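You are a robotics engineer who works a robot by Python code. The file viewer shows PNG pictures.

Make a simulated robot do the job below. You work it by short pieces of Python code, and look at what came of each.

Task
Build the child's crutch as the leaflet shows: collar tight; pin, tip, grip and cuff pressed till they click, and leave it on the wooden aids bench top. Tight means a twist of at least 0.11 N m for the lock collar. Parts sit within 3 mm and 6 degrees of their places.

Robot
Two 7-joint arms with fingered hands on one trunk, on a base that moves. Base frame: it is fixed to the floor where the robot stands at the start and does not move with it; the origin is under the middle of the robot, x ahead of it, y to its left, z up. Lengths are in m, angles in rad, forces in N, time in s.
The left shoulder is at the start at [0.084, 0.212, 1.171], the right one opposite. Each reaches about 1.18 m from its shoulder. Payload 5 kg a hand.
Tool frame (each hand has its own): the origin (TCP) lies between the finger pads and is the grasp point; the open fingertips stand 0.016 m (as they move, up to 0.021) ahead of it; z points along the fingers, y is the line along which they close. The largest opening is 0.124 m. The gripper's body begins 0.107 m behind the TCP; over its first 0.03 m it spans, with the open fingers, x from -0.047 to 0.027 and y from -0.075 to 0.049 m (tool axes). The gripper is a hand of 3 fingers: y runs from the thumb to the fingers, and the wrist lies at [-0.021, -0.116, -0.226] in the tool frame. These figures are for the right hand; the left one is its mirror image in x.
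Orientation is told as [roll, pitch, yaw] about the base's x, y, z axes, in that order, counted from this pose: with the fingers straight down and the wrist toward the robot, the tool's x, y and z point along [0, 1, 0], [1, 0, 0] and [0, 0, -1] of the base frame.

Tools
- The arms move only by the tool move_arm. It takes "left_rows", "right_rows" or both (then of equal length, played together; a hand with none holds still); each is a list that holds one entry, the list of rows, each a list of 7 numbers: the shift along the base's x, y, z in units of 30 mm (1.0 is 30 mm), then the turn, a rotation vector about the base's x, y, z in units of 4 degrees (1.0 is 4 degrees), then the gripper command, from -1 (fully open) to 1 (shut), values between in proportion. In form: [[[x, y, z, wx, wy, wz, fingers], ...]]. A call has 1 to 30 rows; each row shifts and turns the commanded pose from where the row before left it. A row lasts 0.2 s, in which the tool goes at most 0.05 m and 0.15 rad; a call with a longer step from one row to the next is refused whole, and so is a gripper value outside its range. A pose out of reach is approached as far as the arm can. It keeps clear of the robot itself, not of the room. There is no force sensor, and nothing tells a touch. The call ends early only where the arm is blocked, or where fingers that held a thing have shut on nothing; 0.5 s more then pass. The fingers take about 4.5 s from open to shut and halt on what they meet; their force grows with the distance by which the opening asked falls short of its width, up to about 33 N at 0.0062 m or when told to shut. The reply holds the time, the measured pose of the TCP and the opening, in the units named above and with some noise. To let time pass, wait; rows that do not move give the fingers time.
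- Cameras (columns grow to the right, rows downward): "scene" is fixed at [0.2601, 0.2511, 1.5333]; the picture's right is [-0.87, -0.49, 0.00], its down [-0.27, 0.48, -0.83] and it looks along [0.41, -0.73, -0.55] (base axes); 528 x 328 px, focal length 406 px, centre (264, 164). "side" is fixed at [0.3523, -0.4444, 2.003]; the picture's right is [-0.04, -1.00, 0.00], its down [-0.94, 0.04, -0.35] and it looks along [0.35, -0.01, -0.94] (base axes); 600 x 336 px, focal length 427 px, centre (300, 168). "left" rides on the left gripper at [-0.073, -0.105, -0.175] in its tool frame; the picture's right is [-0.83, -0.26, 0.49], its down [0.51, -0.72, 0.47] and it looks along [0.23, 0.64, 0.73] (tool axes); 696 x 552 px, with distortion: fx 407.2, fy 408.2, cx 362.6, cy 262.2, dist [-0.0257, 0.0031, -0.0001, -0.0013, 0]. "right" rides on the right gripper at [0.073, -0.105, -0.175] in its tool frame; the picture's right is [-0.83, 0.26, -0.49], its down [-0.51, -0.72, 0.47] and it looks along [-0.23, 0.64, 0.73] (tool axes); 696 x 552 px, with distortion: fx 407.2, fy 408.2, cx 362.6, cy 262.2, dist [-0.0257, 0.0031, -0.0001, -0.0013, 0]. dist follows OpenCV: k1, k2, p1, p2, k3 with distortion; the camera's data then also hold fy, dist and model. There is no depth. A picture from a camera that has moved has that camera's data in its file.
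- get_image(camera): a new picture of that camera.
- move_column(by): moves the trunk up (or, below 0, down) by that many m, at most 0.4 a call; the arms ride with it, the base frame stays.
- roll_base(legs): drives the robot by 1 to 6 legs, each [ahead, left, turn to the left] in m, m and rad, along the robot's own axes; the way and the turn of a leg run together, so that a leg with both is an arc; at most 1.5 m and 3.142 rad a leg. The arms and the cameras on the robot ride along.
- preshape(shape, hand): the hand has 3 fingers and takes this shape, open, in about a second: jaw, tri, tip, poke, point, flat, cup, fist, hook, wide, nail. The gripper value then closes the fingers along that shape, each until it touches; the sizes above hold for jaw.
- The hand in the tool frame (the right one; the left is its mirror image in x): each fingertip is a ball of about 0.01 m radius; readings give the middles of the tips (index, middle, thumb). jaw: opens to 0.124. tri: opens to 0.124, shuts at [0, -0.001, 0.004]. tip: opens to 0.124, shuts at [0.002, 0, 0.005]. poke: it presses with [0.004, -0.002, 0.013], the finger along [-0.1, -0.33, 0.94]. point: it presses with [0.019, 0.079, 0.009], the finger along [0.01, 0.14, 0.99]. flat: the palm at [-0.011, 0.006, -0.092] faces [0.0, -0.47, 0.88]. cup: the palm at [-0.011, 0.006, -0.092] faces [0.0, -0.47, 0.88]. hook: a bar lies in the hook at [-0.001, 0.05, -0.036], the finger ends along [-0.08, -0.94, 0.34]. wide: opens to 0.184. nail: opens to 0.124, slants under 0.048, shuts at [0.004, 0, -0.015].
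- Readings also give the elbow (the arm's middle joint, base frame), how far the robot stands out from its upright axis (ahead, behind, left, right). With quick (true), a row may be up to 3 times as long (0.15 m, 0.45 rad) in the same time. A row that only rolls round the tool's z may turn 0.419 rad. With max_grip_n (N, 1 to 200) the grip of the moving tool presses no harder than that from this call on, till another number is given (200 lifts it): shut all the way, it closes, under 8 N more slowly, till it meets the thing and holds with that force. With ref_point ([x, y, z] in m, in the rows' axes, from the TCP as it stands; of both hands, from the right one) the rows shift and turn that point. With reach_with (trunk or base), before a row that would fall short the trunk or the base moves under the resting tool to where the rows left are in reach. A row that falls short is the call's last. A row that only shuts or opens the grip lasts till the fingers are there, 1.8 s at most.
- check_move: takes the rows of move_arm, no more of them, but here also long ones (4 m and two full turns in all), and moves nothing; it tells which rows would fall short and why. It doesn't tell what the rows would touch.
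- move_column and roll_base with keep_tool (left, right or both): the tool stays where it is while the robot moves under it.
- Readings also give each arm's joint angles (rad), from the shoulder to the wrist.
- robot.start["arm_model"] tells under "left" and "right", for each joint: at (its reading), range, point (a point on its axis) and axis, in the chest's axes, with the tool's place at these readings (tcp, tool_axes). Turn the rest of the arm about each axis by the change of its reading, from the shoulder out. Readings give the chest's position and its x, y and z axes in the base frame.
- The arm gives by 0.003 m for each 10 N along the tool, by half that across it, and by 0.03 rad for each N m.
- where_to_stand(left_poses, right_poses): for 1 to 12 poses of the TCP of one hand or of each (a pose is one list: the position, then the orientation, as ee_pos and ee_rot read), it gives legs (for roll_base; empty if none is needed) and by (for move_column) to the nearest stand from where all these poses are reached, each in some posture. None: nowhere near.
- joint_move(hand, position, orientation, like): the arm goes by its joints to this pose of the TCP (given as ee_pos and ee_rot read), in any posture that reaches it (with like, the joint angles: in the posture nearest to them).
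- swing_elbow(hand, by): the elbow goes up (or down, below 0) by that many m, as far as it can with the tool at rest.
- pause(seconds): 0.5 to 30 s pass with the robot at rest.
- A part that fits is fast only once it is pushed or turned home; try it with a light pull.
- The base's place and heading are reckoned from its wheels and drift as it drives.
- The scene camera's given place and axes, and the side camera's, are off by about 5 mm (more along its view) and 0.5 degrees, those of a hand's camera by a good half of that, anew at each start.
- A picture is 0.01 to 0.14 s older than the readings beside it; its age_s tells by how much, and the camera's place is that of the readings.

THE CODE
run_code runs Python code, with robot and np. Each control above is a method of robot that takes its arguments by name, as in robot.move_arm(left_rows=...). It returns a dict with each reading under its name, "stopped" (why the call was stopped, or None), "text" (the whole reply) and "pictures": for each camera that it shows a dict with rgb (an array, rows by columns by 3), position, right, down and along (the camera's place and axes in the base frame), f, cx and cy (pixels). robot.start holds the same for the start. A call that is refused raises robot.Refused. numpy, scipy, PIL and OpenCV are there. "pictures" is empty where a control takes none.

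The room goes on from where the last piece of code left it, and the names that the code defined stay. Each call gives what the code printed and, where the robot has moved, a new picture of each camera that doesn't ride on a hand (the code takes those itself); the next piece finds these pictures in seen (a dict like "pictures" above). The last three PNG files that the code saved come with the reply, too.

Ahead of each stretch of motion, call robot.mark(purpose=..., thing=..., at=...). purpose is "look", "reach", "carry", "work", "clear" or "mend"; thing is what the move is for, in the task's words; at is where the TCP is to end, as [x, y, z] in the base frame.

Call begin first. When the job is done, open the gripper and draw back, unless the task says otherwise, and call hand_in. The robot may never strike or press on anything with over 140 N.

Request:
begin()

```text
The code runs in /workdir/runs/start0.
t: 0.0
left_ee_pos: [0.7636, -0.0316, 1.1673]
left_ee_rot: [0.001, 0.001, 0.0]
left_gripper_width: 0.124
left_shape: jaw
left_fingertips: [[-0.0093, 0.0706, 0.0047], [0.0156, 0.0711, 0.0048], [-0.0002, -0.0722, 0.0021]]
left_joint angles: [1.948, 0.278, -0.841, 1.752, 0.785, -2.011, 0.986]
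left_elbow: [0.5478, 0.3181, 1.1121]
right_ee_pos: [0.4086, -0.5715, 1.1569]
right_ee_rot: [0.0, -0.001, 0.0]
right_gripper_width: 0.1236
right_shape: jaw
right_fingertips: [[0.0092, 0.0716, 0.0042], [-0.0155, 0.0716, 0.0054], [-0.0001, -0.0723, 0.0026]]
right_joint angles: [0.197, 1.176, 1.272, 2.197, 1.534, -1.88, 0.26]
right_elbow: [0.039, -0.6671, 1.0253]
trunk travel left (down, up): [-0.365, 0.199]
robot x, y, heading: [0.0001, 0.0005, 0.002]
stands out: [0.858, 0.281, 0.403, 0.742]
chest position: [0.0677, -0.0001, 1.1819]
chest axes: [[0.8501, 0.0, -0.5266], [0.0, 1.0, 0.0], [0.5266, 0.0, 0.8501]]
at 0 s; pictures: scene, side
```

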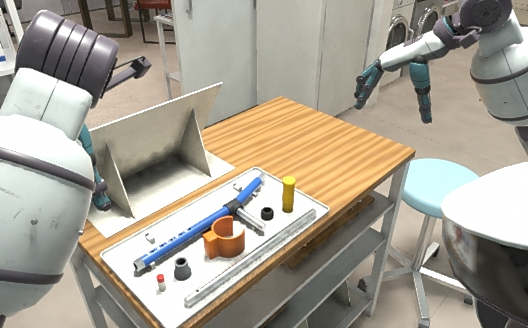

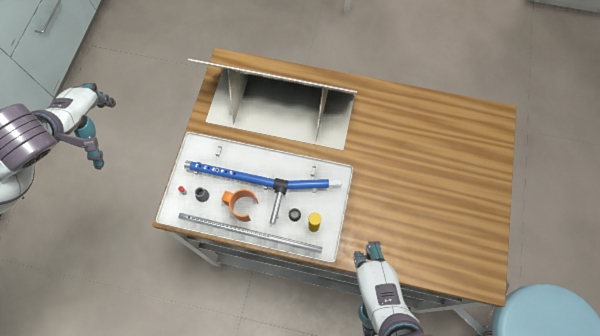

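```python
from PIL import Image
import cv2, json
print(robot.start.keys())
print(robot.start['text'])
print(json.dumps(robot.start['arm_model'],default=lambda o:o.tolist()))
P={}
for c in ['scene','side','left','right']:
    r=robot.get_image(camera=c)
    p=r['pictures'][c]; P[c]=p
    print(c,{k:(v if k!='rgb' else v.shape) for k,v in p.items()})
def sv(p,name,box=None,s=2):
    a=p['rgb'] if isinstance(p,dict) else p
    if box: a=a[box[1]:box[3],box[0]:box[2]]
    a=cv2.resize(np.ascontiguousarray(a),None,fx=s,fy=s,interpolation=cv2.INTER_CUBIC)
    Image.fromarray(a).save(name)
sv(P['scene'],'scene.png',s=3); sv(P['left'],'left.png',s=2); sv(P['right'],'right.png',s=2); sv(P['side'],'side.png',(140,40,380,280),5)
```

```text
dict_keys(['stopped', 'text', 't', 'left_ee_pos', 'left_ee_rot', 'left_gripper_width', 'left_shape', 'left_fingertips', 'left_joint angles', 'left_elbow', 'right_ee_pos', 'right_ee_rot', 'right_gripper_width', 'right_shape', 'right_fingertips', 'right_joint angles', 'right_elbow', 'trunk travel left (down, up)', 'robot x, y, heading', 'stands out', 'chest position', 'chest axes', 'pictures', 'arm_model'])
t: 0.0
left_ee_pos: [0.7636, -0.0316, 1.1673]
left_ee_rot: [0.001, 0.001, 0.0]
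left_gripper_width: 0.124
left_shape: jaw
left_fingertips: [[-0.0093, 0.0706, 0.0047], [0.0156, 0.0711, 0.0048], [-0.0002, -0.0722, 0.0021]]
left_joint angles: [1.948, 0.278, -0.841, 1.752, 0.785, -2.011, 0.986]
left_elbow: [0.5478, 0.3181, 1.1121]
right_ee_pos: [0.4086, -0.5715, 1.1569]
right_ee_rot: [0.0, -0.001, 0.0]
right_gripper_width: 0.1236
right_shape: jaw
right_fingertips: [[0.0092, 0.0716, 0.0042], [-0.0155, 0.0716, 0.0054], [-0.0001, -0.0723, 0.0026]]
right_joint angles: [0.197, 1.176, 1.272, 2.197, 1.534, -1.88, 0.26]
right_elbow: [0.039, -0.6671, 1.0253]
trunk travel left (down, up): [-0.365, 0.199]
robot x, y, heading: [0.0001, 0.0005, 0.002]
stands out: [0.858, 0.281, 0.403, 0.742]
chest position: [0.0677, -0.0001, 1.1819]
chest axes: [[0.8501, 0.0, -0.5266], [0.0, 1.0, 0.0], [0.5266, 0.0, 0.8501]]
{"left": {"at": [1.94726, 0.27751, -0.84142, 1.75231, 0.78627, -2.0101, 0.98629], "range": [[-1.15192, 2.96706], [-0.40143, 2.56563], [-2.56563, 2.56563], [0.03491, 2.51327], [-2.86234, 2.86234], [-2.00713, 2.00713], [-3.00197, 3.00197]], "point": [[0.02, 0.1279, 0.0], [0.02, 0.2117, 0.0], [0.1483, 0.251, 0.0507], [0.4459, 0.3171, 0.1941], [0.4467, 0.2154, 0.2986], [0.3819, -0.0112, 0.4847], [0.4332, -0.0112, 0.4648]], "axis": [[0.0, -1.0, 0.0], [-0.3676, 0.0, 0.93], [-0.8944, -0.274, -0.3536], [0.4439, -0.6409, -0.6263], [0.2156, 0.7548, -0.6196], [-0.3019, -0.5519, -0.7774], [-0.9322, 0.0, 0.362]], "slides": [false, false, false, false, false, false, false], "tcp": [0.5991, -0.0326, 0.354], "tool_axes": [[0.0, 1.0, 0.0], [0.8501, 0.0001, 0.5266], [0.5266, 0.0, -0.8501]]}, "right": {"at": [0.1967, 1.17688, 1.27235, 2.19737, 1.53467, -1.87972, 0.25936], "range": [[-1.15192, 2.96706], [-0.40143, 2.56563], [-2.56563, 2.56563], [0.03491, 2.51327], [-2.86234, 2.86234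], [-2.00713, 2.00713], [-3.00197, 3.00197]], "point": [[0.02, -0.128, 0.0], [0.02, -0.2117, 0.0], [0.0308, -0.3443, -0.054], [0.06, -0.6667, -0.147], [0.0717, -0.6667, -0.0016], [0.0867, -0.5934, 0.2892], [0.1379, -0.5934, 0.2693]], "axis": [[0.0, -1.0, 0.0], [-0.9807, 0.0, -0.1955], [0.075, -0.9234, -0.3764], [-0.9904, -0.1129, 0.0794], [0.0498, 0.2443, 0.9684], [0.0928, -0.9666, 0.239], [0.9322, 0.0, -0.362]], "slides": [false, false, false, false, false, false, false], "tcp": [0.3039, -0.572, 0.1585], "tool_axes": [[0.0, 1.0, 0.0001], [0.8501, -0.0001, 0.5267], [0.5267, 0.0, -0.8501]]}}
scene {'position': array([0.2601, 0.2511, 1.5333]), 'right': array([-0.8699, -0.4933,  0.    ]), 'down': array([-0.2725,  0.4806, -0.8335]), 'along': array([ 0.4112, -0.7251, -0.5525]), 'f': 405.8, 'cx': 264.0, 'cy': 164.0, 'age_s': 0.041, 'rgb': (328, 528, 3)}
side {'position': array([ 0.3523, -0.4444,  2.003 ]), 'right': array([-0.0409, -0.9992,  0.    ]), 'down': array([-0.9372,  0.0383, -0.3467]), 'along': array([ 0.3464, -0.0142, -0.938 ]), 'f': 426.7, 'cx': 300.0, 'cy': 168.0, 'age_s': 0.017, 'rgb': (336, 600, 3)}
left {'position': array([ 0.659 , -0.1073,  1.3429]), 'right': array([-0.262 , -0.8303, -0.492 ]), 'down': array([-0.7214,  0.5071, -0.4716]), 'along': array([ 0.641 ,  0.2314, -0.7318]), 'f': 407.2, 'cx': 362.6, 'cy': 262.2, 'fy': 408.2, 'dist': array([-0.0257,  0.0031, -0.0001, -0.0013,  0.    ]), 'model': 'radial', 'age_s': 0.015, 'rgb': (552, 696, 3)}
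right {'position': array([ 0.3036, -0.4986,  1.334 ]), 'right': array([ 0.2613, -0.8309,  0.4912]), 'down': array([-0.7225, -0.5059, -0.4713]), 'along': array([ 0.6402, -0.2318, -0.7325]), 'f': 407.2, 'cx': 362.6, 'cy': 262.2, 'fy': 408.2, 'dist': array([-0.0257,  0.0031, -0.0001, -0.0013,  0.    ]), 'model': 'radial', 'age_s': 0.031, 'rgb': (552, 696, 3)}
at 0 s; pictures: left.png, right.png, side.png
```

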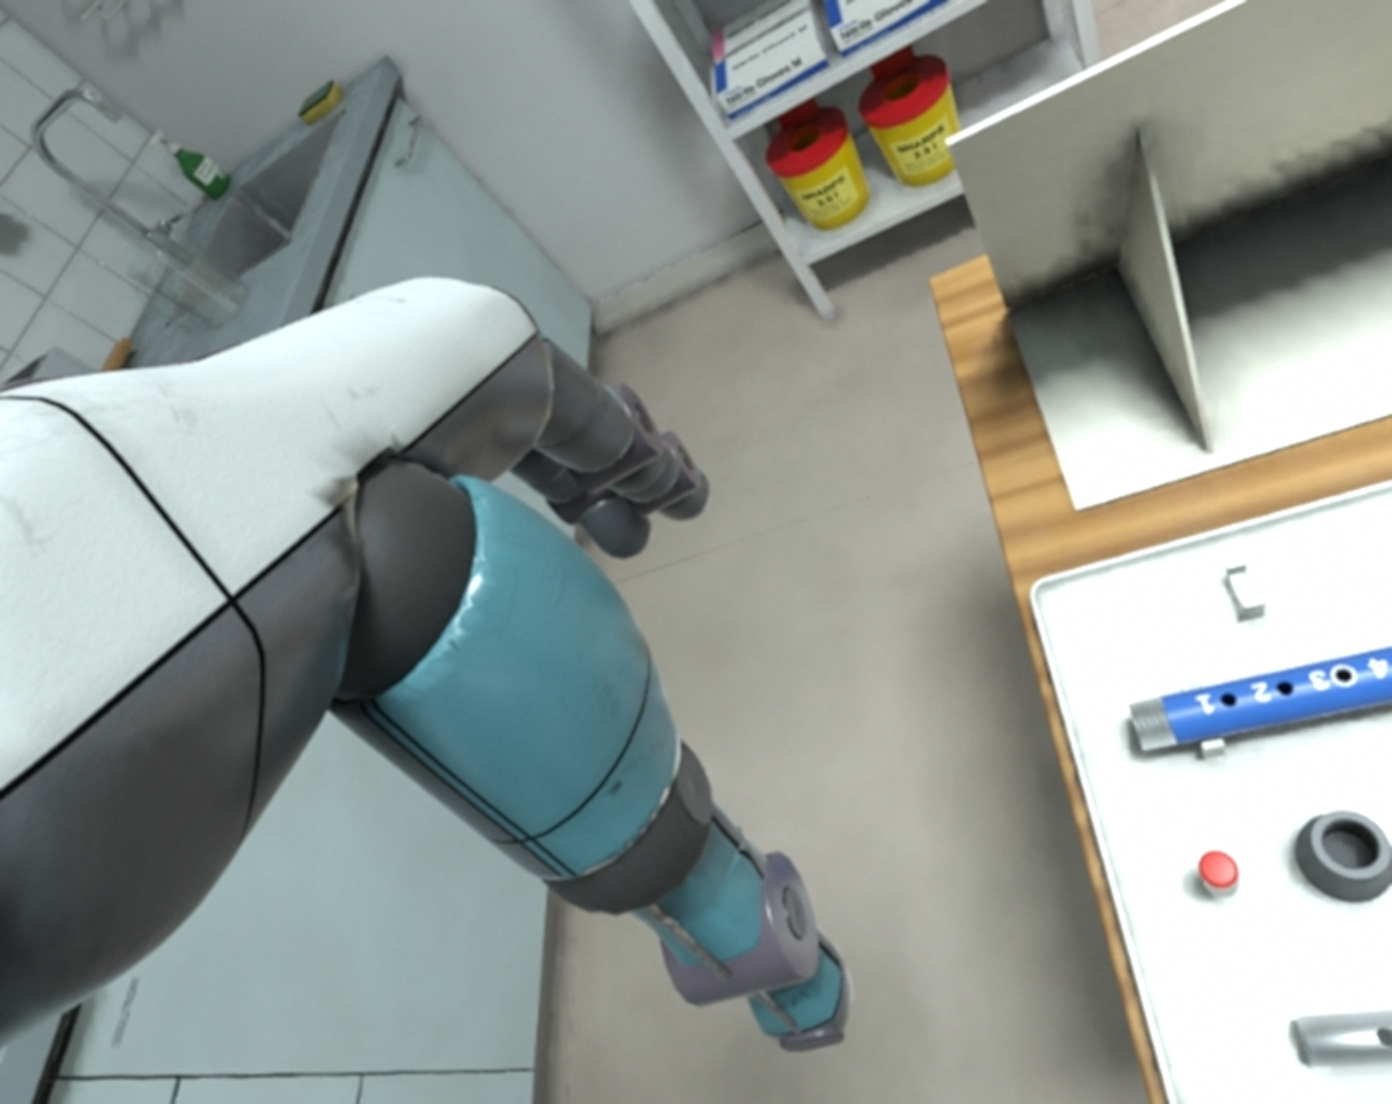

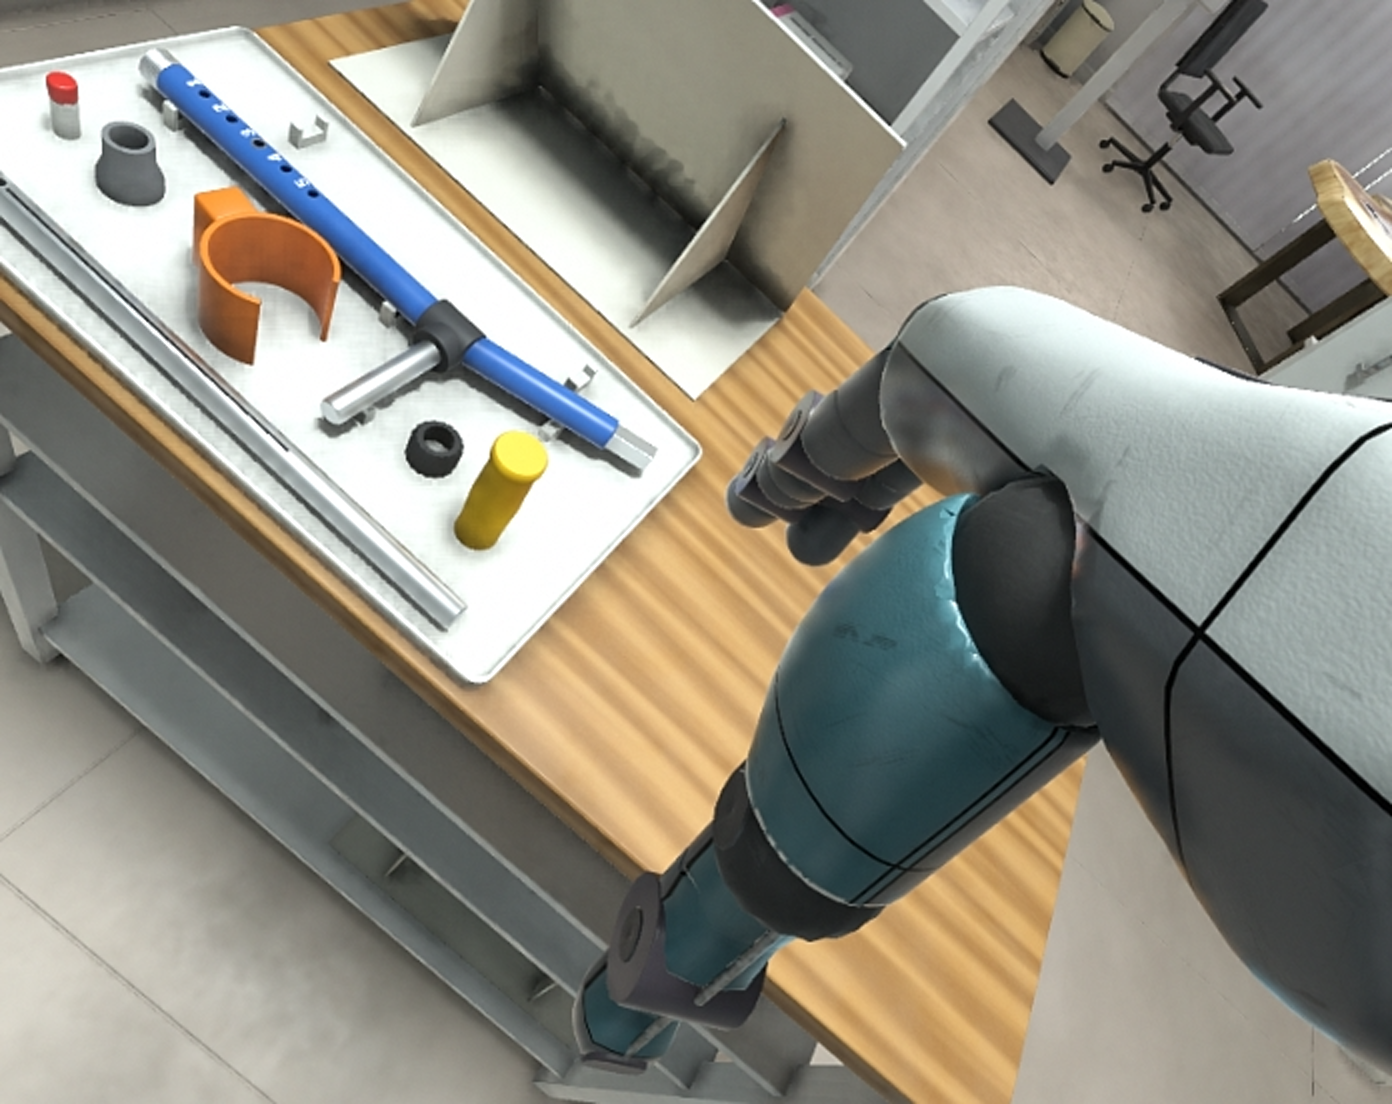

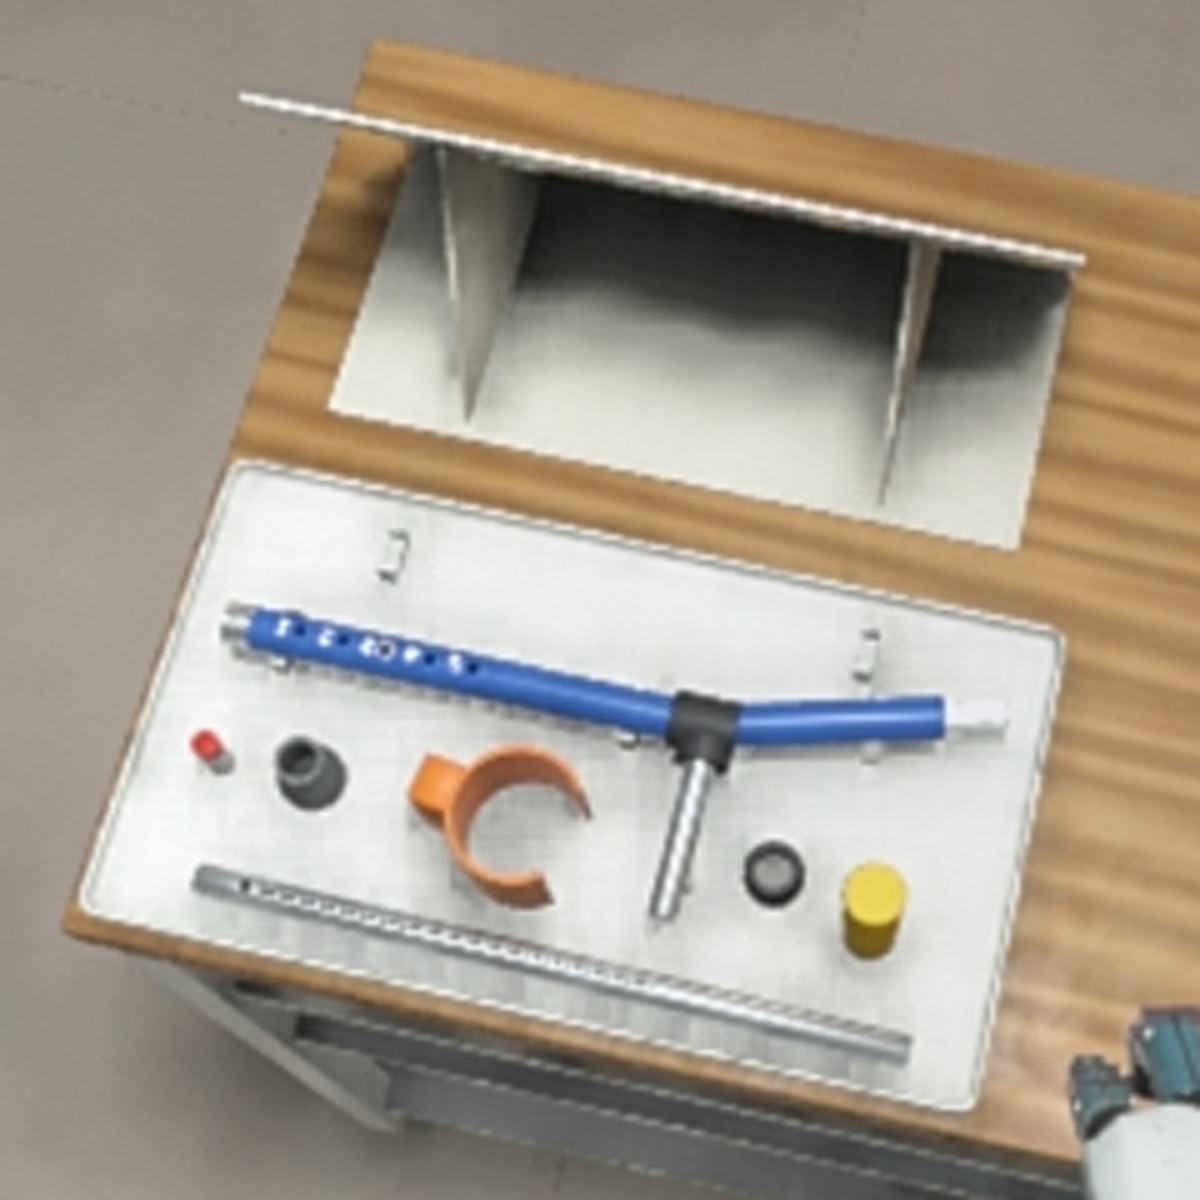

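View /workdir/runs/start0/scene.png

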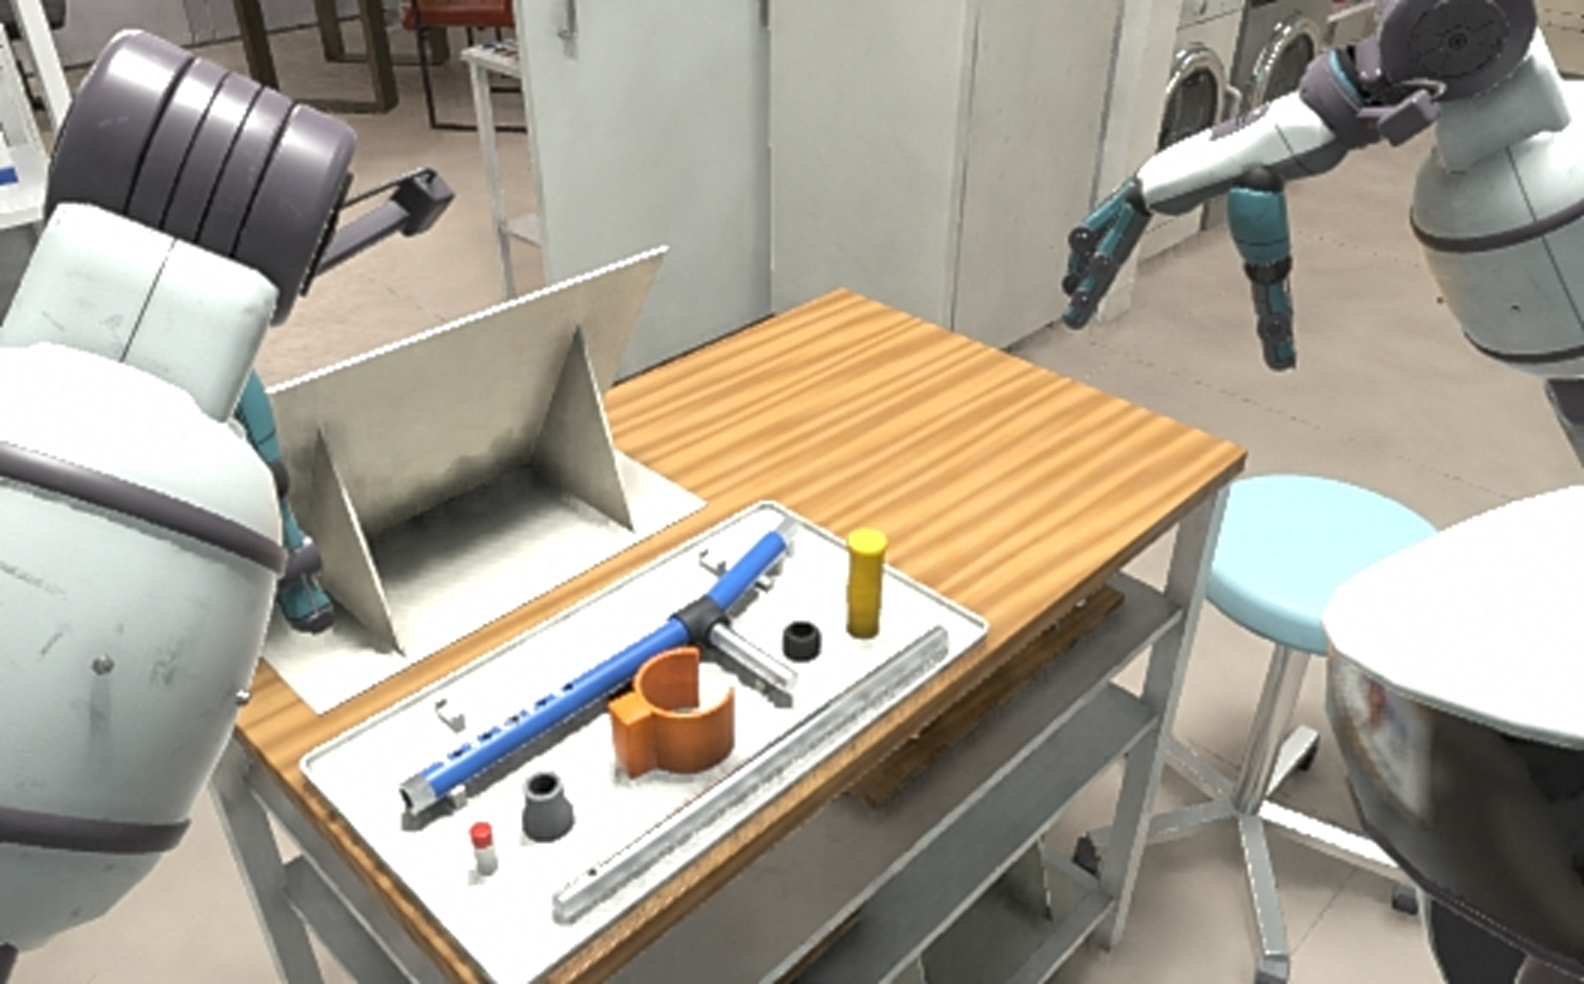

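```python
np.set_printoptions(precision=4,suppress=True,linewidth=150)
from scipy.spatial.transform import Rotation as Rot
from scipy.optimize import least_squares
def Kof(p): return np.array([[p['f'],0,p['cx']],[0,p.get('fy',p['f']),p['cy']],[0,0,1.]])
def Rof(p):
    R=np.array([p['right'],p['down'],p['along']],float); u,s,vt=np.linalg.svd(R); return u@vt
def ray(p,uv):
    d=np.array(p.get('dist',np.zeros(5)),float)
    n=cv2.undistortPoints(np.array([[uv]],float),Kof(p),d)[0,0]
    v=Rof(p).T@np.array([n[0],n[1],1]); return np.array(p['position'],float),v/np.linalg.norm(v)
def proj(p,X):
    X=np.atleast_2d(np.array(X,float)); Y=(X-p['position'])@Rof(p).T
    d=np.array(p.get('dist',np.zeros(5)),float)
    return cv2.projectPoints(Y,np.zeros(3),np.zeros(3),Kof(p),d)[0].reshape(-1,2).squeeze()
def onz(p,uv,z):
    o,v=ray(p,uv); return o+v*(z-o[2])/v[2]
def tri(obs):
    A=np.zeros((3,3));b=np.zeros(3)
    for p,uv in obs:
        o,v=ray(p,uv);M=np.eye(3)-np.outer(v,v);A+=M;b+=M@o
    X=np.linalg.solve(A,b)
    return X,[np.round(proj(p,X)-uv,1) for p,uv in obs]
S=lambda x,y:(P['scene'],(x/3,y/3)); D=lambda x,y:(P['side'],(140+x/5,40+y/5)); L=lambda x,y:(P['left'],(x/2,y/2)); Rr=lambda x,y:(P['right'],(x/2,y/2))
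pts={'standbaseL':[S(320,714),D(329,408),L(1077,510),Rr(329,62)],
'standbaseR':[S(706,503),D(1019,548),Rr(695,399)],
'standtopR':[S(667,248),D(1085,261),Rr(905,146)],
'standtopL':[D(240,96),L(948,141)],
'tableFL':[D(376,39),L(931,279)],
'pin':[S(481,830),D(206,742),L(1218,867),Rr(61,82)],
'tip':[S(542,783),D(299,759),L(1346,843),Rr(127,136)],
'grip':[S(867,541),D(876,891),Rr(520,454)],
'collar':[S(801,630),D(774,870),Rr(435,438)],
'h1':[D(300,631),L(1229,700),Rr(205,94)],
'h3':[D(386,650),L(1344,676),Rr(259,143)],
'h5':[D(473,668),Rr(313,193)],
'lowhole':[S(592,872),D(245,885),L(1385,1037),Rr(2,181)],
'tableNR':[S(1246,452),(P['side'],(505,304))],
'tableFR':[S(842,288),(P['side'],(517,106))],
}
for k,o in pts.items(): print(k,*tri(o))
sv(P['right'],'r1.png',(0,0,200,200),6); sv(P['right'],'r2.png',(140,130,360,350),6); sv(P['scene'],'s1.png',(100,160,335,325),6)
```

```text
standbaseL [ 0.9391 -0.1814  0.8507] [array([-0.5, -0.3]), array([-1.4, -0.4]), array([2.3, 1.4]), array([1.7, 1.3])]
standbaseR [ 0.8338 -0.5892  0.8478] [array([0.6, 0. ]), array([-1.2, -0.8]), array([0.9, 1.2])]
standtopR [ 0.871  -0.5992  1.1105] [array([ 0.4, -0.7]), array([-1.1, -0.7]), array([-0.4,  2.3])]
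standtopL [ 0.9787 -0.1929  1.114 ] [array([-0.8, -0.9]), array([3., 1.])]
tableFL [ 1.2108 -0.2021  0.8414] [array([-0.7, -0.9]), array([1.9, 0.8])]
pin [ 0.7186 -0.1308  0.8904] [array([-0.4, -0.2]), array([-1.4, -0.5]), array([2.8, 3.7]), array([3.7, 2. ])]
tip [ 0.7071 -0.182   0.8925] [array([-0.1,  0.3]), array([-1.5, -0.8]), array([4.2, 3.6]), array([3.5, 1.7])]
grip [ 0.6079 -0.4906  0.9434] [array([ 0.5, -0. ]), array([-1.1, -0.5]), array([1.5, 1.3])]
collar [ 0.6393 -0.4379  0.8726] [array([1. , 0.2]), array([-1.5, -0.7]), array([2.3, 1.1])]
h1 [ 0.7834 -0.1791  0.8875] [array([-1.2, -0.7]), array([2.5, 2.3]), array([2.2, 1.3])]
h3 [ 0.7704 -0.2273  0.8875] [array([-1.3, -0.9]), array([2.8, 2.4]), array([2.1, 1.4])]
h5 [ 0.7515 -0.2783  0.8943] [array([-0.7,  0.4]), array([1.9, 0.4])]
lowhole [ 0.6427 -0.1516  0.8708] [array([-0.1, -0. ]), array([-1.1, -0.5]), array([2.8, 2.8]), array([2.8, 1.7])]
tableNR [ 0.3856 -0.9818  0.8335] [array([0.7, 0.1]), array([-0.3, -0.8])]
tableFR [ 0.9623 -1.1356  0.8396] [array([1. , 0.4]), array([-0.6, -1.4])]
at 0 s; pictures: r1.png, r2.png, s1.png
```

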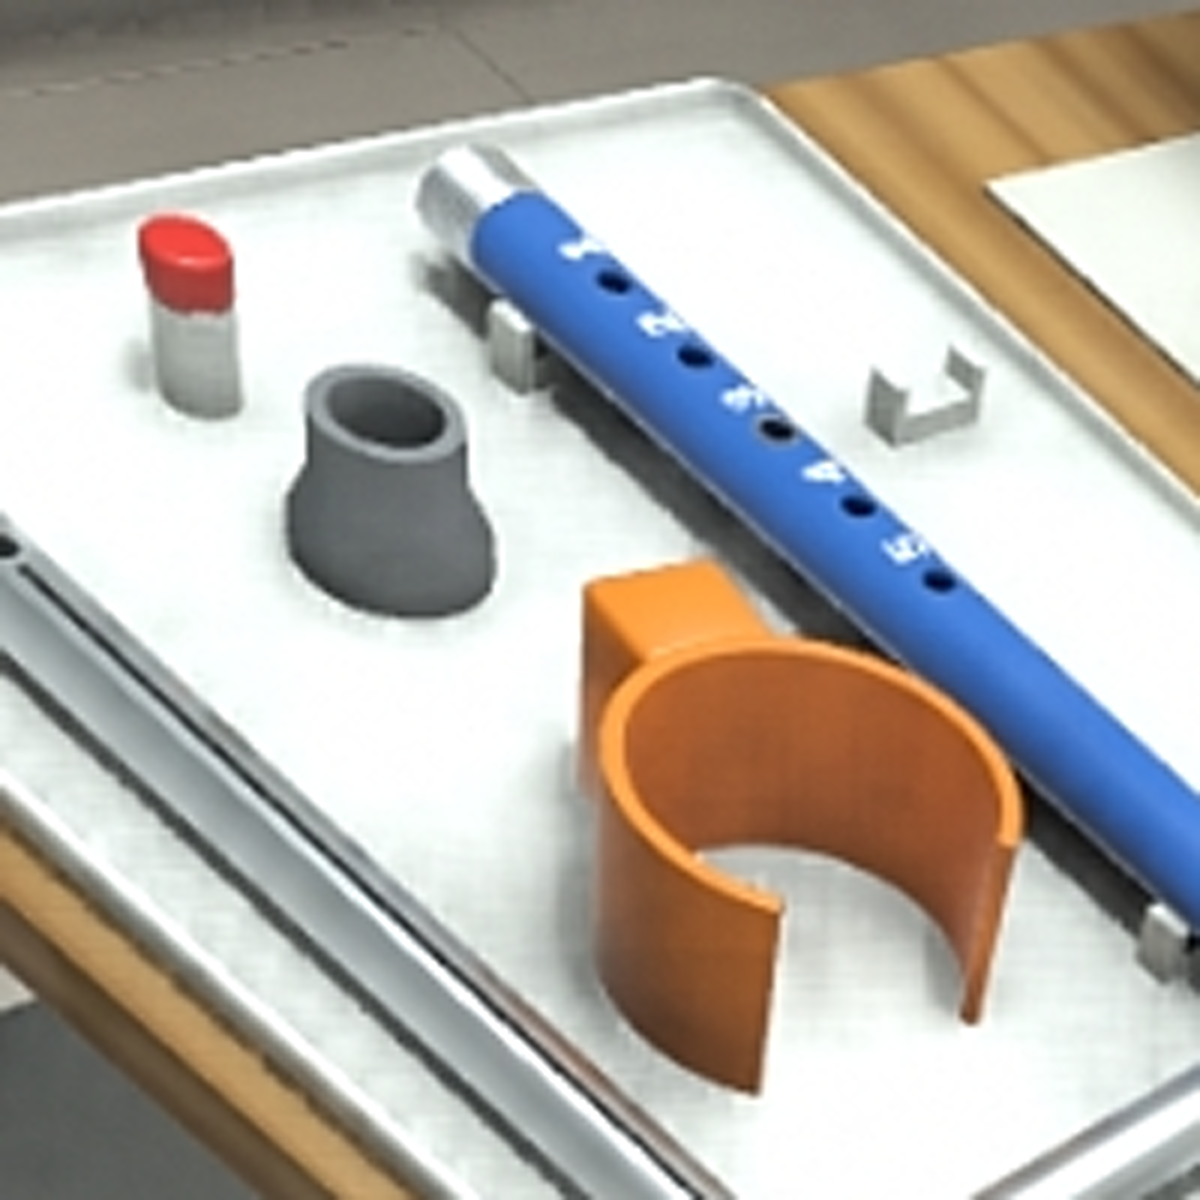

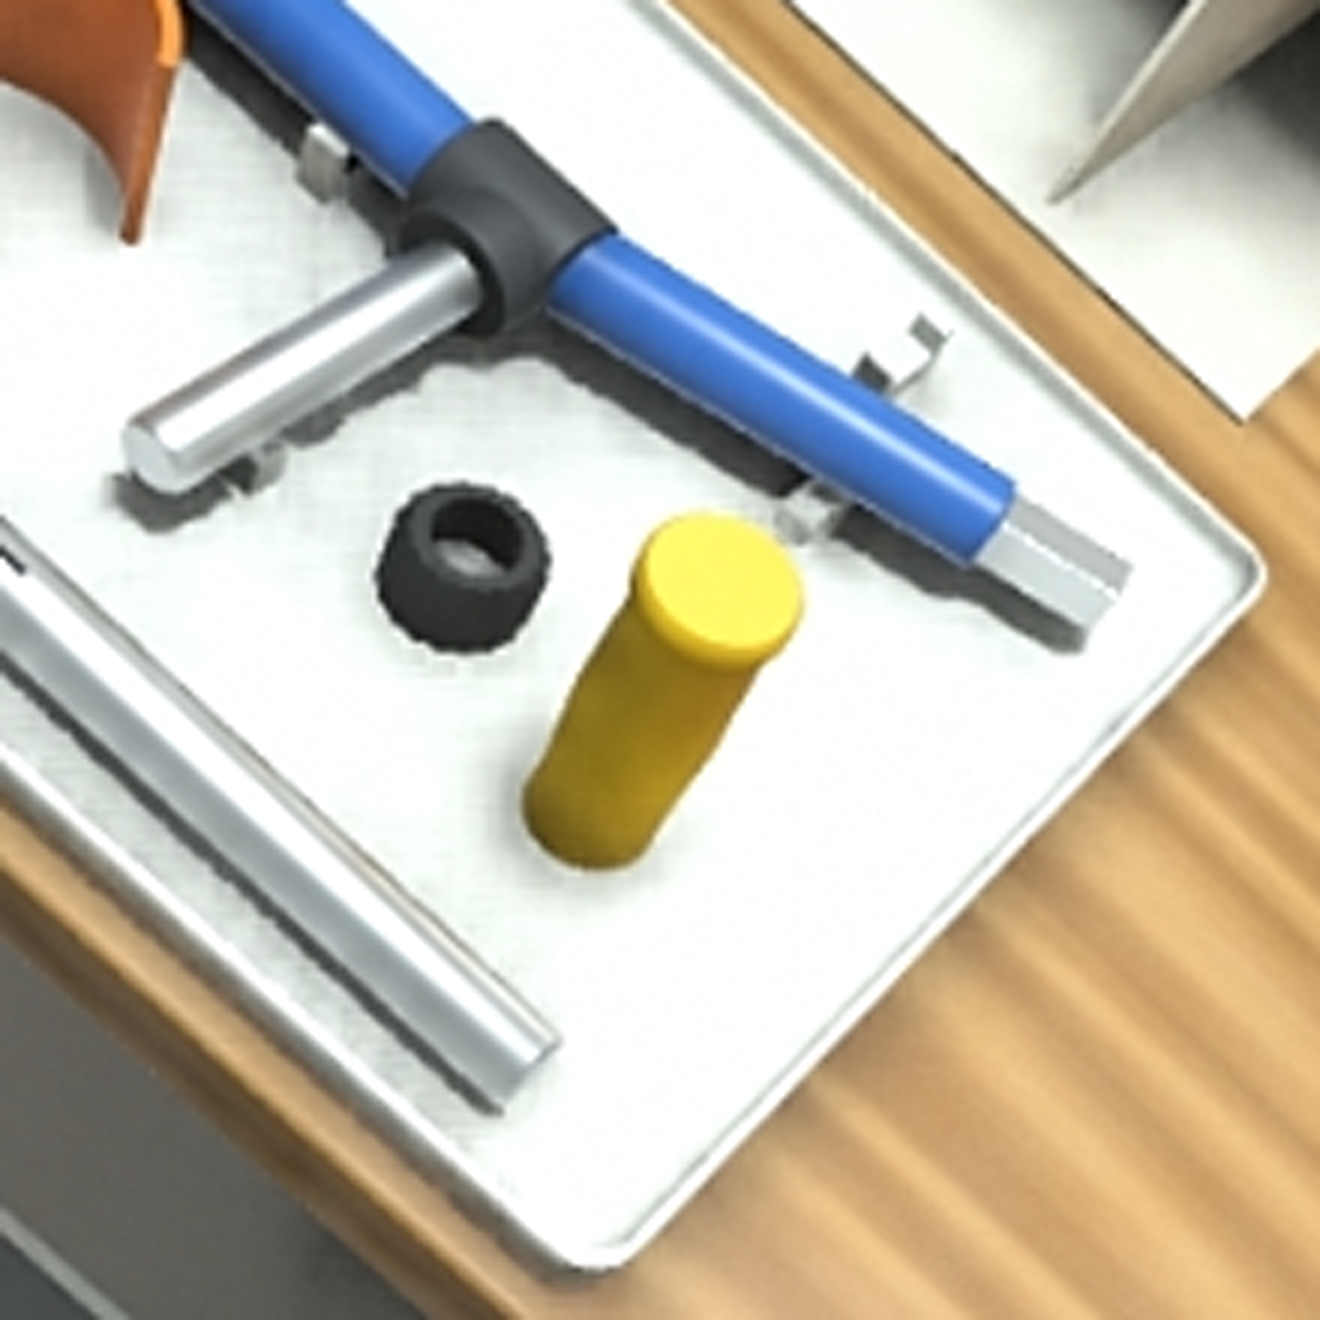

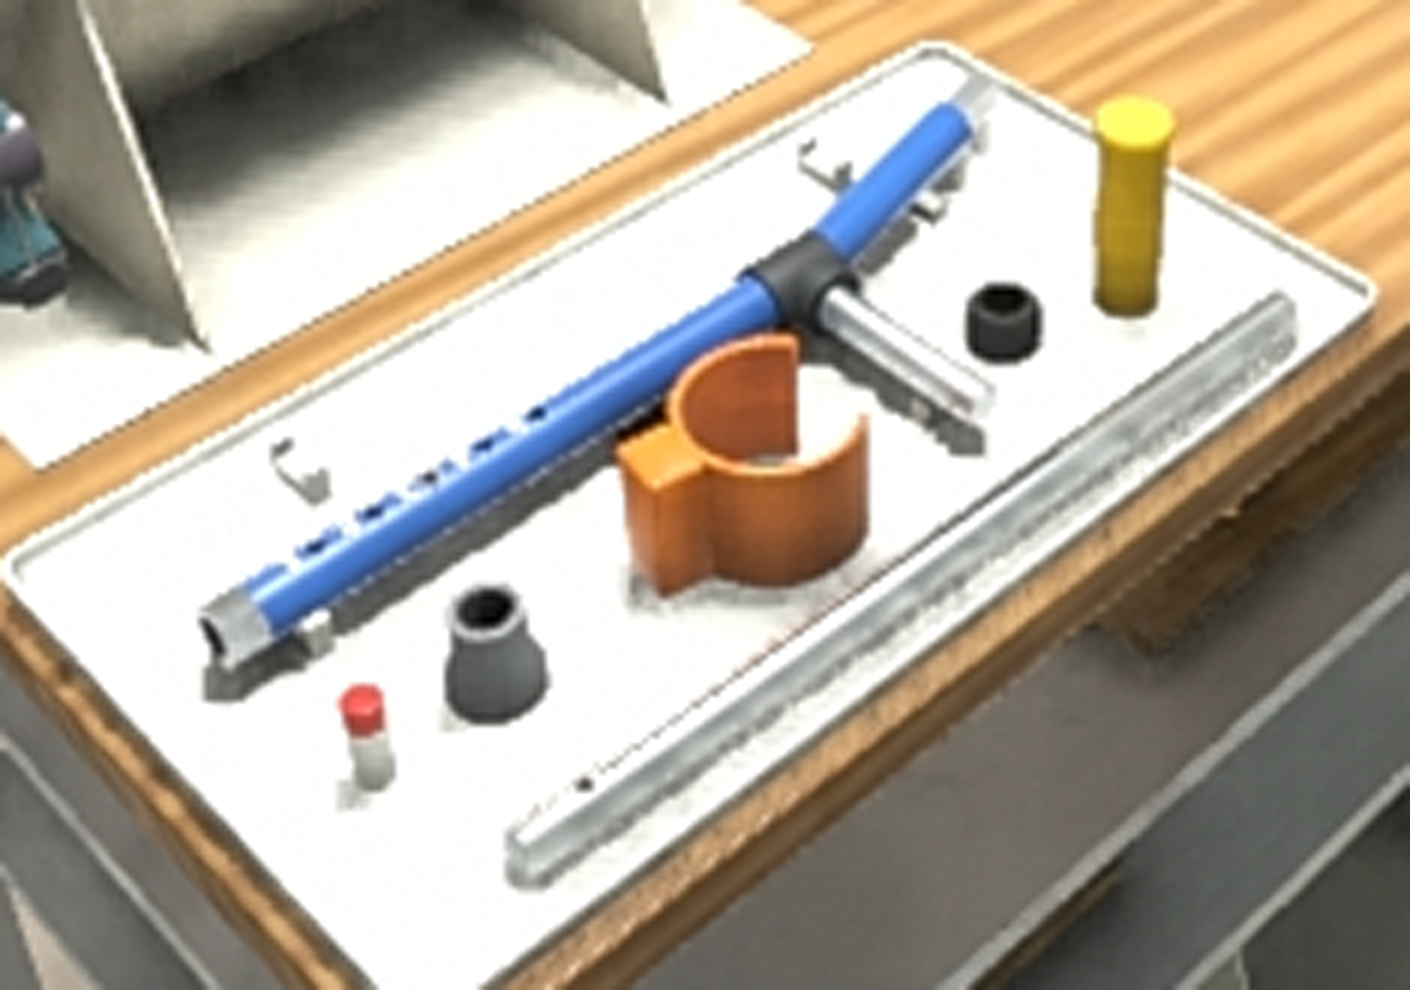

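```python
AM=robot.start['arm_model']
R0=np.array([[0,1,0],[1,0,0],[0,0,-1.]]).T  # columns tool x,y,z
def rpy2R(r): return Rot.from_euler('xyz',r).as_matrix()@R0
def R2rpy(R): return Rot.from_matrix(R@R0.T).as_euler('xyz')
def fk_chest(h,q,full=False):
    m=AM[h]; R=np.eye(3); t=np.zeros(3); pts=[];axs=[]
    for i in range(7):
        a=np.array(m['axis'][i]);a=a/np.linalg.norm(a);p=np.array(m['point'][i])
        pts.append(R@p+t);axs.append(R@a)
        th=q[i]-m['at'][i];Kx=np.array([[0,-a[2],a[1]],[a[2],0,-a[0]],[-a[1],a[0],0]])
        Ri=np.eye(3)+np.sin(th)*Kx+(1-np.cos(th))*Kx@Kx
        t=t+R@(p-Ri@p);R=R@Ri
    pos=R@np.array(m['tcp'])+t; Rt=R@np.array(m['tool_axes']).T
    return (pos,Rt,np.array(pts),np.array(axs)) if full else (pos,Rt)
def chest(st): return np.array(st['chest position']),np.array(st['chest axes']).T
def fk(h,q,ch):
    p,R,pts,axs=fk_chest(h,q,True); return ch[0]+ch[1]@p,ch[1]@R,ch[0]+pts@ch[1].T,axs@ch[1].T
st=robot.start
for h in ['left','right']:
    p,R,pts_,ax=fk(h,st[h+'_joint angles'],chest(st)); print(p,R2rpy(R)); print(pts_); print('j7 axis in tool',R.T@ax[6],R.T@(pts_[6]-p),R.T@(pts_[5]-p))
def ik(h,pos,R,ch,q0,iters=80,center=0.0):
    rg=np.array(AM[h]['range']);q=np.clip(np.array(q0,float),rg[:,0],rg[:,1]);mid=rg.mean(1);half=(rg[:,1]-rg[:,0])/2
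    for it in range(iters):
        p,Rc,pts,ax=fk(h,q,ch)
        e=np.r_[pos-p,0.3*Rot.from_matrix(R@Rc.T).as_rotvec()]
        if np.linalg.norm(e)<2e-4 and (center==0 or it>25): break
        J=np.vstack([np.cross(ax,p-pts).T,0.3*ax.T])
        free=np.ones(7)
        for k in range(3):
            Jf=J*free; Jp=Jf.T@np.linalg.inv(Jf@Jf.T+1e-4*np.eye(6)); dq=Jp@e
            if center and it<iters-10: dq+=free*((np.eye(7)-Jp@Jf)@(-center*free*((q-mid)/half)**5))
            bad=((q<=rg[:,0]+1e-6)&(dq<0))|((q>=rg[:,1]-1e-6)&(dq>0))
            if not bad.any(): break
            free[bad]=0
        s=np.abs(dq).max()
        if s>0.3: dq*=0.3/s
        q=np.clip(q+dq,rg[:,0],rg[:,1])
    return q,np.linalg.norm(e),np.minimum(q-rg[:,0],rg[:,1]-q).min(),pts
TH=np.radians(-14.6); U=np.array([np.cos(TH),np.sin(TH),0]);V=np.array([-np.sin(TH),np.cos(TH),0]);Z=np.array([0,0,1.])
RB=np.c_[U,V,Z]
for k,o in pts.items(): print(k,RB.T@tri(o)[0])
print(RB.T@onz(P['left'],(1008/2,310/2),0.85))
```

```text
[ 0.7638 -0.0319  1.168 ] [ 0.0006 -0.0011  0.0019]
[[ 0.0847  0.1278  1.1714]
 [ 0.0847  0.2116  1.1714]
 [ 0.2205  0.251   1.147 ]
 [ 0.549   0.3172  1.1125]
 [ 0.6047  0.2156  1.2009]
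 [ 0.6477 -0.0109  1.3934]
 [ 0.6808 -0.0108  1.3495]]
j7 axis in tool [-0.     -0.6018 -0.7986] [ 0.0214 -0.0827 -0.1815] [ 0.0214 -0.1158 -0.2255]
[ 0.4095 -0.5724  1.1563] [ 0.0012  0.0001 -0.0016]
[[ 0.0847 -0.1281  1.1714]
 [ 0.0847 -0.2118  1.1714]
 [ 0.0654 -0.3444  1.1197]
 [ 0.0412 -0.6667  1.0249]
 [ 0.1277 -0.6668  1.1424]
 [ 0.2937 -0.5939  1.3818]
 [ 0.3267 -0.5939  1.3379]]
j7 axis in tool [-0.      0.6018  0.7987] [-0.0214 -0.0828 -0.1816] [-0.0214 -0.1158 -0.2255]
standbaseL [0.9544 0.0612 0.8507]
standbaseR [ 0.9554 -0.36    0.8478]
standtopR [ 0.9939 -0.3603  1.1105]
standtopL [0.9957 0.06   1.114 ]
tableFL [1.2227 0.1097 0.8414]
pin [0.7283 0.0546 0.8904]
tip [0.7302 0.0021 0.8925]
grip [ 0.7119 -0.3215  0.9434]
collar [ 0.729  -0.2626  0.8726]
h1 [0.8032 0.0242 0.8875]
h3 [ 0.8028 -0.0258  0.8875]
h5 [ 0.7974 -0.0799  0.8943]
lowhole [0.6601 0.0153 0.8708]
tableNR [ 0.6207 -0.8529  0.8335]
tableFR [ 1.2175 -0.8564  0.8396]
[1.1485 0.0623 0.85  ]
at 0 s; pictures: none, as the robot has not moved
```

```python
CAM={}
for h in ['left','right']:
    Rt=rpy2R(st[h+'_ee_rot']);CAM[h]=(Rt.T@(P[h]['position']-np.array(st[h+'_ee_pos'])),Rof(P[h])@Rt)
    print(CAM[h])
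def vcam(h,pos,R):
    p=dict(P[h]);p['position']=pos+R@CAM[h][0];M=CAM[h][1]@R.T;p['right'],p['down'],p['along']=M;return p
def chB(bu,bv,hd=0,dz=0):
    c=chest(robot.start);Rz=Rot.from_euler('z',hd).as_matrix()
    return np.array([bu,bv,dz])+Rz@c[0],Rz@c[1]
corn=np.array([[0.995,0.06,1.112],[0.995,-0.36,1.112],[1.14,-0.36,0.85],[1.14,0.06,0.85]])
free=np.array([[10,10],[686,10],[686,542],[440,542],[420,420],[360,340],[365,230],[310,170],[240,125],[10,180]],np.float32)
rng=np.random.default_rng(0)
ch=chB(0.2,-0.05)
q0=np.array(st['left_joint angles'])
def score(x,verbose=False):
    pos=x[:3];R=rpy2R(x[3:]);c=vcam('left',pos,R)
    ed=np.vstack([corn,(corn+np.roll(corn,1,0))/2])
    if (((ed-c['position'])@c['along'])<0.05).any(): return 100
    uv=proj(c,ed); pen=sum(max(0,-cv2.pointPolygonTest(free,(float(a),float(b)),True)) for a,b in uv)/100
    m=corn.mean(0);e2=(corn[0]-corn[3]);e2/=np.linalg.norm(e2)
    J=np.c_[proj(c,m+[0,.001,0])-proj(c,m),proj(c,m+e2*.001)-proj(c,m)];s=np.linalg.svd(J)[1]
    q,e,mg,pp=ik('left',pos,R,ch,q0,iters=25)
    pen+=e*30+max(0,1.22-pos[2])*10*(pos[1]<0.2)+max(0,0.45-q[3])
    if verbose: print(x,s,q,e,mg,uv[:4],c['position'],pp[3:])
    return pen-s[1]+0.02*np.abs(q-q0).sum()
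from scipy.optimize import minimize
for x0 in ([1.15,-0.1,1.25,0,0,-1.2],[1.2,0.0,1.25,0,-0.3,-1.6],[1.15,-0.1,1.25,0,0.5,-0.6]):
    r=minimize(score,x0,method='Nelder-Mead',options=dict(maxfev=500,initial_simplex=np.vstack([x0,np.array(x0)+np.diag([.05,.05,.05,.3,.3,.3])])))
    print(r.fun);score(r.x,True)
```

```text
(array([-0.0755, -0.1048, -0.1756]), array([[-0.8307, -0.2615,  0.4914],
       [ 0.5066, -0.721 ,  0.4728],
       [ 0.2307,  0.6418,  0.7314]]))
(array([ 0.0729, -0.1048, -0.1772]), array([[-0.8309,  0.2618, -0.491 ],
       [-0.5059, -0.7229,  0.4706],
       [-0.2318,  0.6394,  0.7331]]))
-0.304731358923177
[ 1.1249 -0.0466  1.22   -0.082   0.1798 -1.2775] [0.922  0.3956] [ 2.2985  0.0157 -0.7965  0.45    1.3327 -1.7883 -0.7573] 4.550327965402435e-05 0.21881477102441305 [[657.6636 541.9976]
 [498.8234  35.418 ]
 [421.915  204.2876]
 [466.3005 497.7498]] [1.0462 0.0035 1.417 ] [[0.752  0.1435 1.2786]
 [0.8895 0.1249 1.3232]
 [1.1416 0.0358 1.4601]
 [1.1453 0.0111 1.4111]]
-0.32177041141587526
[ 1.1464  0.0201  1.2324 -0.0258  0.0373 -0.9095] [0.9671 0.3926] [ 2.1669  0.2321 -0.7313  0.8494  1.2444 -1.6531 -0.3663] 6.402766807062163e-05 0.35407695610922585 [[678.3905 540.4172]
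 [685.6935  10.006 ]
 [547.3586 188.512 ]
 [499.4414 475.4564]] [1.0301 0.054  1.4137] [[0.7543 0.2484 1.2176]
 [0.8814 0.2224 1.2842]
 [1.1018 0.1216 1.4614]
 [1.1203 0.0961 1.4163]]
-0.3554043603810001
[ 1.1592 -0.0018  1.2624  0.0019  0.1561 -0.9257] [0.9257 0.4407] [ 2.338   0.0692 -0.7946  0.4826  1.1974 -1.6872 -0.5189] 7.320824470928126e-05 0.31990928457469203 [[679.86   541.9127]
 [684.9417  10.2222]
 [538.7463 173.0157]
 [502.5094 455.0778]] [1.0527 0.0135 1.452 ] [[0.7477 0.1692 1.297 ]
 [0.8826 0.1549 1.3503]
 [1.1281 0.0742 1.5032]
 [1.1438 0.0536 1.4547]]
at 0 s; pictures: none, as the robot has not moved
```

```python
for b in [(0.23,0.0,-0.35),(0.28,0.3,-0.6),(0.25,0.12,-0.55)]:
  ch=chB(*b);print('STAND',b)
  for x0 in ([1.25,-0.05,1.25,0,0,-1.3],[1.3,0.05,1.22,0,-0.4,-1.6]):
    r=minimize(score,x0,method='Nelder-Mead',options=dict(maxfev=500,initial_simplex=np.vstack([x0,np.array(x0)+np.diag([.05,.05,.05,.3,.3,.3])])))
    print(r.fun);score(r.x,True)
```

```text
STAND (0.23, 0.0, -0.35)
-0.5120705433485359
[ 1.193  -0.0226  1.22   -0.2216  0.3654 -1.0369] [0.9234 0.589 ] [ 2.3002  0.3444 -0.7798  0.4501  1.1752 -1.9313 -0.452 ] 0.0001047066669478077 0.07585733131292471 [[669.0837 541.9952]
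 [657.6916  10.1082]
 [472.1612 154.6195]
 [440.2201 440.6211]] [ 1.1472 -0.014   1.4329] [[0.8497 0.1458 1.2763]
 [0.987  0.1264 1.3212]
 [1.2376 0.0401 1.4624]
 [1.2373 0.0218 1.4106]]
-0.4572582613044301
[ 1.1624 -0.0682  1.2256 -0.2353  0.3902 -1.2526] [0.8975 0.5316] [ 2.3091  0.2799 -0.8112  0.4515  1.2334 -1.9965 -0.5626] 9.642185210133653e-06 0.010644483618466705 [[642.9477 541.9839]
 [540.7288  26.8248]
 [404.6381 174.4796]
 [427.1616 463.6768]] [ 1.1237 -0.0544  1.4397] [[ 0.8459  0.1146  1.281 ]
 [ 0.9812  0.0854  1.3269]
 [ 1.2241 -0.0209  1.4679]
 [ 1.2189 -0.0378  1.4158]]
STAND (0.28, 0.3, -0.6)
-0.5419961669938611
[ 1.2073 -0.0079  1.22   -0.257   0.3623 -0.9981] [0.9203 0.6104] [ 2.2901  0.3056 -0.7397  0.4501  1.1082 -1.8481 -0.1427] 2.0711614148589787e-05 0.1590472716694269 [[678.7383 539.2684]
 [685.994   20.8744]
 [486.3933 156.3352]
 [441.1433 437.2889]] [1.1666 0.0028 1.4339] [[0.9115 0.2709 1.2735]
 [1.038  0.2137 1.318 ]
 [1.255  0.0621 1.4599]
 [1.2542 0.0427 1.4084]]
-0.4486780532535607
[ 1.2346 -0.0226  1.2201  0.2302  0.3643 -2.1747] [0.8804 0.5469] [ 2.3204  0.2864 -0.9168  0.4876  1.2738 -1.8203 -1.467 ] 3.7224892389846793e-05 0.18684317500492598 [[685.9668   9.9991]
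 [236.0287  12.4715]
 [335.2707 187.9806]
 [607.1043 267.5173]] [1.1656 0.0774 1.4011] [[ 0.9049  0.2596  1.2833]
 [ 1.0256  0.1936  1.3316]
 [ 1.2254  0.018   1.4711]
 [ 1.2247 -0.0006  1.4193]]
STAND (0.25, 0.12, -0.55)
-0.553042977352853
[ 1.2123 -0.0126  1.22   -0.3175  0.4153 -0.9962] [0.9023 0.6262] [ 2.2897  0.4497 -0.7284  0.452   1.138  -1.9705 -0.2636] 5.972258669366338e-05 0.03661103584838843 [[654.5382 541.7141]
 [684.7115  38.8773]
 [477.047  155.7841]
 [422.2102 432.8152]] [ 1.1877 -0.0058  1.4365] [[0.8976 0.1899 1.27  ]
 [1.0331 0.1589 1.314 ]
 [1.2763 0.0554 1.4567]
 [1.2721 0.0366 1.4051]]
-0.4586860368598088
[ 1.2453 -0.0409  1.2381  0.216   0.3258 -2.2694] [0.8462 0.5615] [ 2.3393  0.4202 -0.8812  0.487   1.3144 -1.944  -1.6912] 1.764476114316903e-05 0.063153643273957 [[685.9736  10.003 ]
 [252.91    48.0728]
 [347.9994 211.438 ]
 [625.611  268.0177]] [1.1919 0.0687 1.4188] [[ 0.8908  0.1747  1.2888]
 [ 1.0212  0.1341  1.3399]
 [ 1.2485  0.0056  1.4882]
 [ 1.2444 -0.0139  1.4369]]
at 0 s; pictures: none, as the robot has not moved
```

```python
from scipy.spatial.transform import Slerp
ST=dict(robot.start)
def upd(r):
    for k,v in r.items():
        if k not in('pictures',): ST[k]=v
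    return r
def pose(h):  # in bench axes
    return RB.T@np.array(ST[h+'_ee_pos']),RB.T@rpy2R(ST[h+'_ee_rot'])
def toB(p):
    q=dict(p)
    for k in ['position','right','down','along']: q[k]=RB.T@np.array(p[k])
    return q
def chN():
    c=chest(ST);return RB.T@c[0],RB.T@c[1]
G={'left':-1.,'right':-1.}
def rows_from(h,path,start=None):
    p,R=start or pose(h);rows=[]
    for (p2,R2,g) in path:
        rows.append([float(x) for x in np.r_[RB@(p2-p)/0.03,RB@Rot.from_matrix(R2@R.T).as_rotvec()/np.radians(4),g]]);p,R=p2,R2
    return rows
def seg(a,b,g0,g1=None,dp=0.04,dr=0.13,n=None):
    g1=g0 if g1 is None else g1
    rv=Rot.from_matrix(b[1]@a[1].T).as_rotvec();d=np.array(b[0])-a[0]
    n=n or max(1,int(np.ceil(max(np.linalg.norm(d)/dp,np.linalg.norm(rv)/dr))))
    return [(a[0]+d*s,Rot.from_rotvec(rv*s).as_matrix()@a[1],g0+(g1-g0)*s) for s in np.arange(1,n+1)/n]
def show():
    print('t',ST['t'],'stopped',ST['stopped'],'base',ST['robot x, y, heading'],'chest',ST['chest position'])
    for h in['left','right']:
        p,R=pose(h);print(h,p,np.degrees(R2rpy(R)).round(1),'w',ST[h+'_gripper_width'],'q',ST[h+'_joint angles'],'elb',RB.T@ST[h+'_elbow'])
def mark(purpose,thing,at): robot.mark(purpose=purpose,thing=thing,at=[float(x) for x in RB@np.array(at)])
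def snap(c,n=4):
    ps=[];ee={'left':[],'right':[]}
    for i in range(n):
        r=robot.get_image(camera=c);ps.append(r['pictures'][c])
        if 'left_ee_pos' in r:
            upd(r)
            for h in ee: ee[h].append(pose(h))
    p=dict(ps[0]);p['rgb']=np.mean([q['rgb'] for q in ps],0).round().astype(np.uint8)
    for k in ['position','right','down','along']: p[k]=np.mean([q[k] for q in ps],0)
    p=toB(p);p['name']=c
    if ee['left']:
        p['ee']={h:(np.mean([e[0] for e in ee[h]],0),Rot.from_matrix([e[1] for e in ee[h]]).mean().as_matrix()) for h in ee}
    return p
P0={c:snap(c,10) for c in ['scene','side','left','right']}
print(robot.get_image(camera='left')['text'])
for h in['left','right']:
    p=P0[h]
    if 'ee' in p:
        e=p['ee'][h];CAM[h]=(e[1].T@(p['position']-e[0]),Rof(p)@e[1]);print(CAM[h])
Rz=lambda a:Rot.from_euler('z',a).as_matrix()
Rx=lambda a:Rot.from_euler('x',a).as_matrix()
Ry=lambda a:Rot.from_euler('y',a).as_matrix()
look=(np.array([1.175,-0.025,1.225]),rpy2R([-0.2,0.33,-1.08]))
ch=chB(0.22,0,-0.3);score(np.r_[look[0],R2rpy(look[1])],True)
rel=(Rz(0.3-TH)@(look[0]-[0.22,0,0]),Rz(0.3-TH)@look[1])
path=seg(pose('left'),rel,-1)
print(robot.check_move(left_rows=[rows_from('left',path)])['text'])
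```

```text
taken
[ 1.175 -0.025  1.225 -0.2    0.33  -1.08 ] [0.908  0.5346] [ 2.2973  0.2962 -0.7802  0.4734  1.2041 -1.9127 -0.4837] 9.039098186957078e-05 0.09439751106952143 [[654.1154 531.9216]
 [617.2013  12.4175]
 [457.3771 162.1914]
 [439.1025 446.7965]] [ 1.1223 -0.0095  1.4359] [[0.8311 0.1534 1.276 ]
 [0.9674 0.1318 1.3231]
 [1.2144 0.0407 1.4676]
 [1.2149 0.0213 1.4161]]
every row is in reach
left fingertips at the last pose, as now bent (base frame): [[0.959, 0.204, 1.2], [0.975, 0.222, 1.194], [0.869, 0.305, 1.246]]
at 0 s; pictures: scene, side
```

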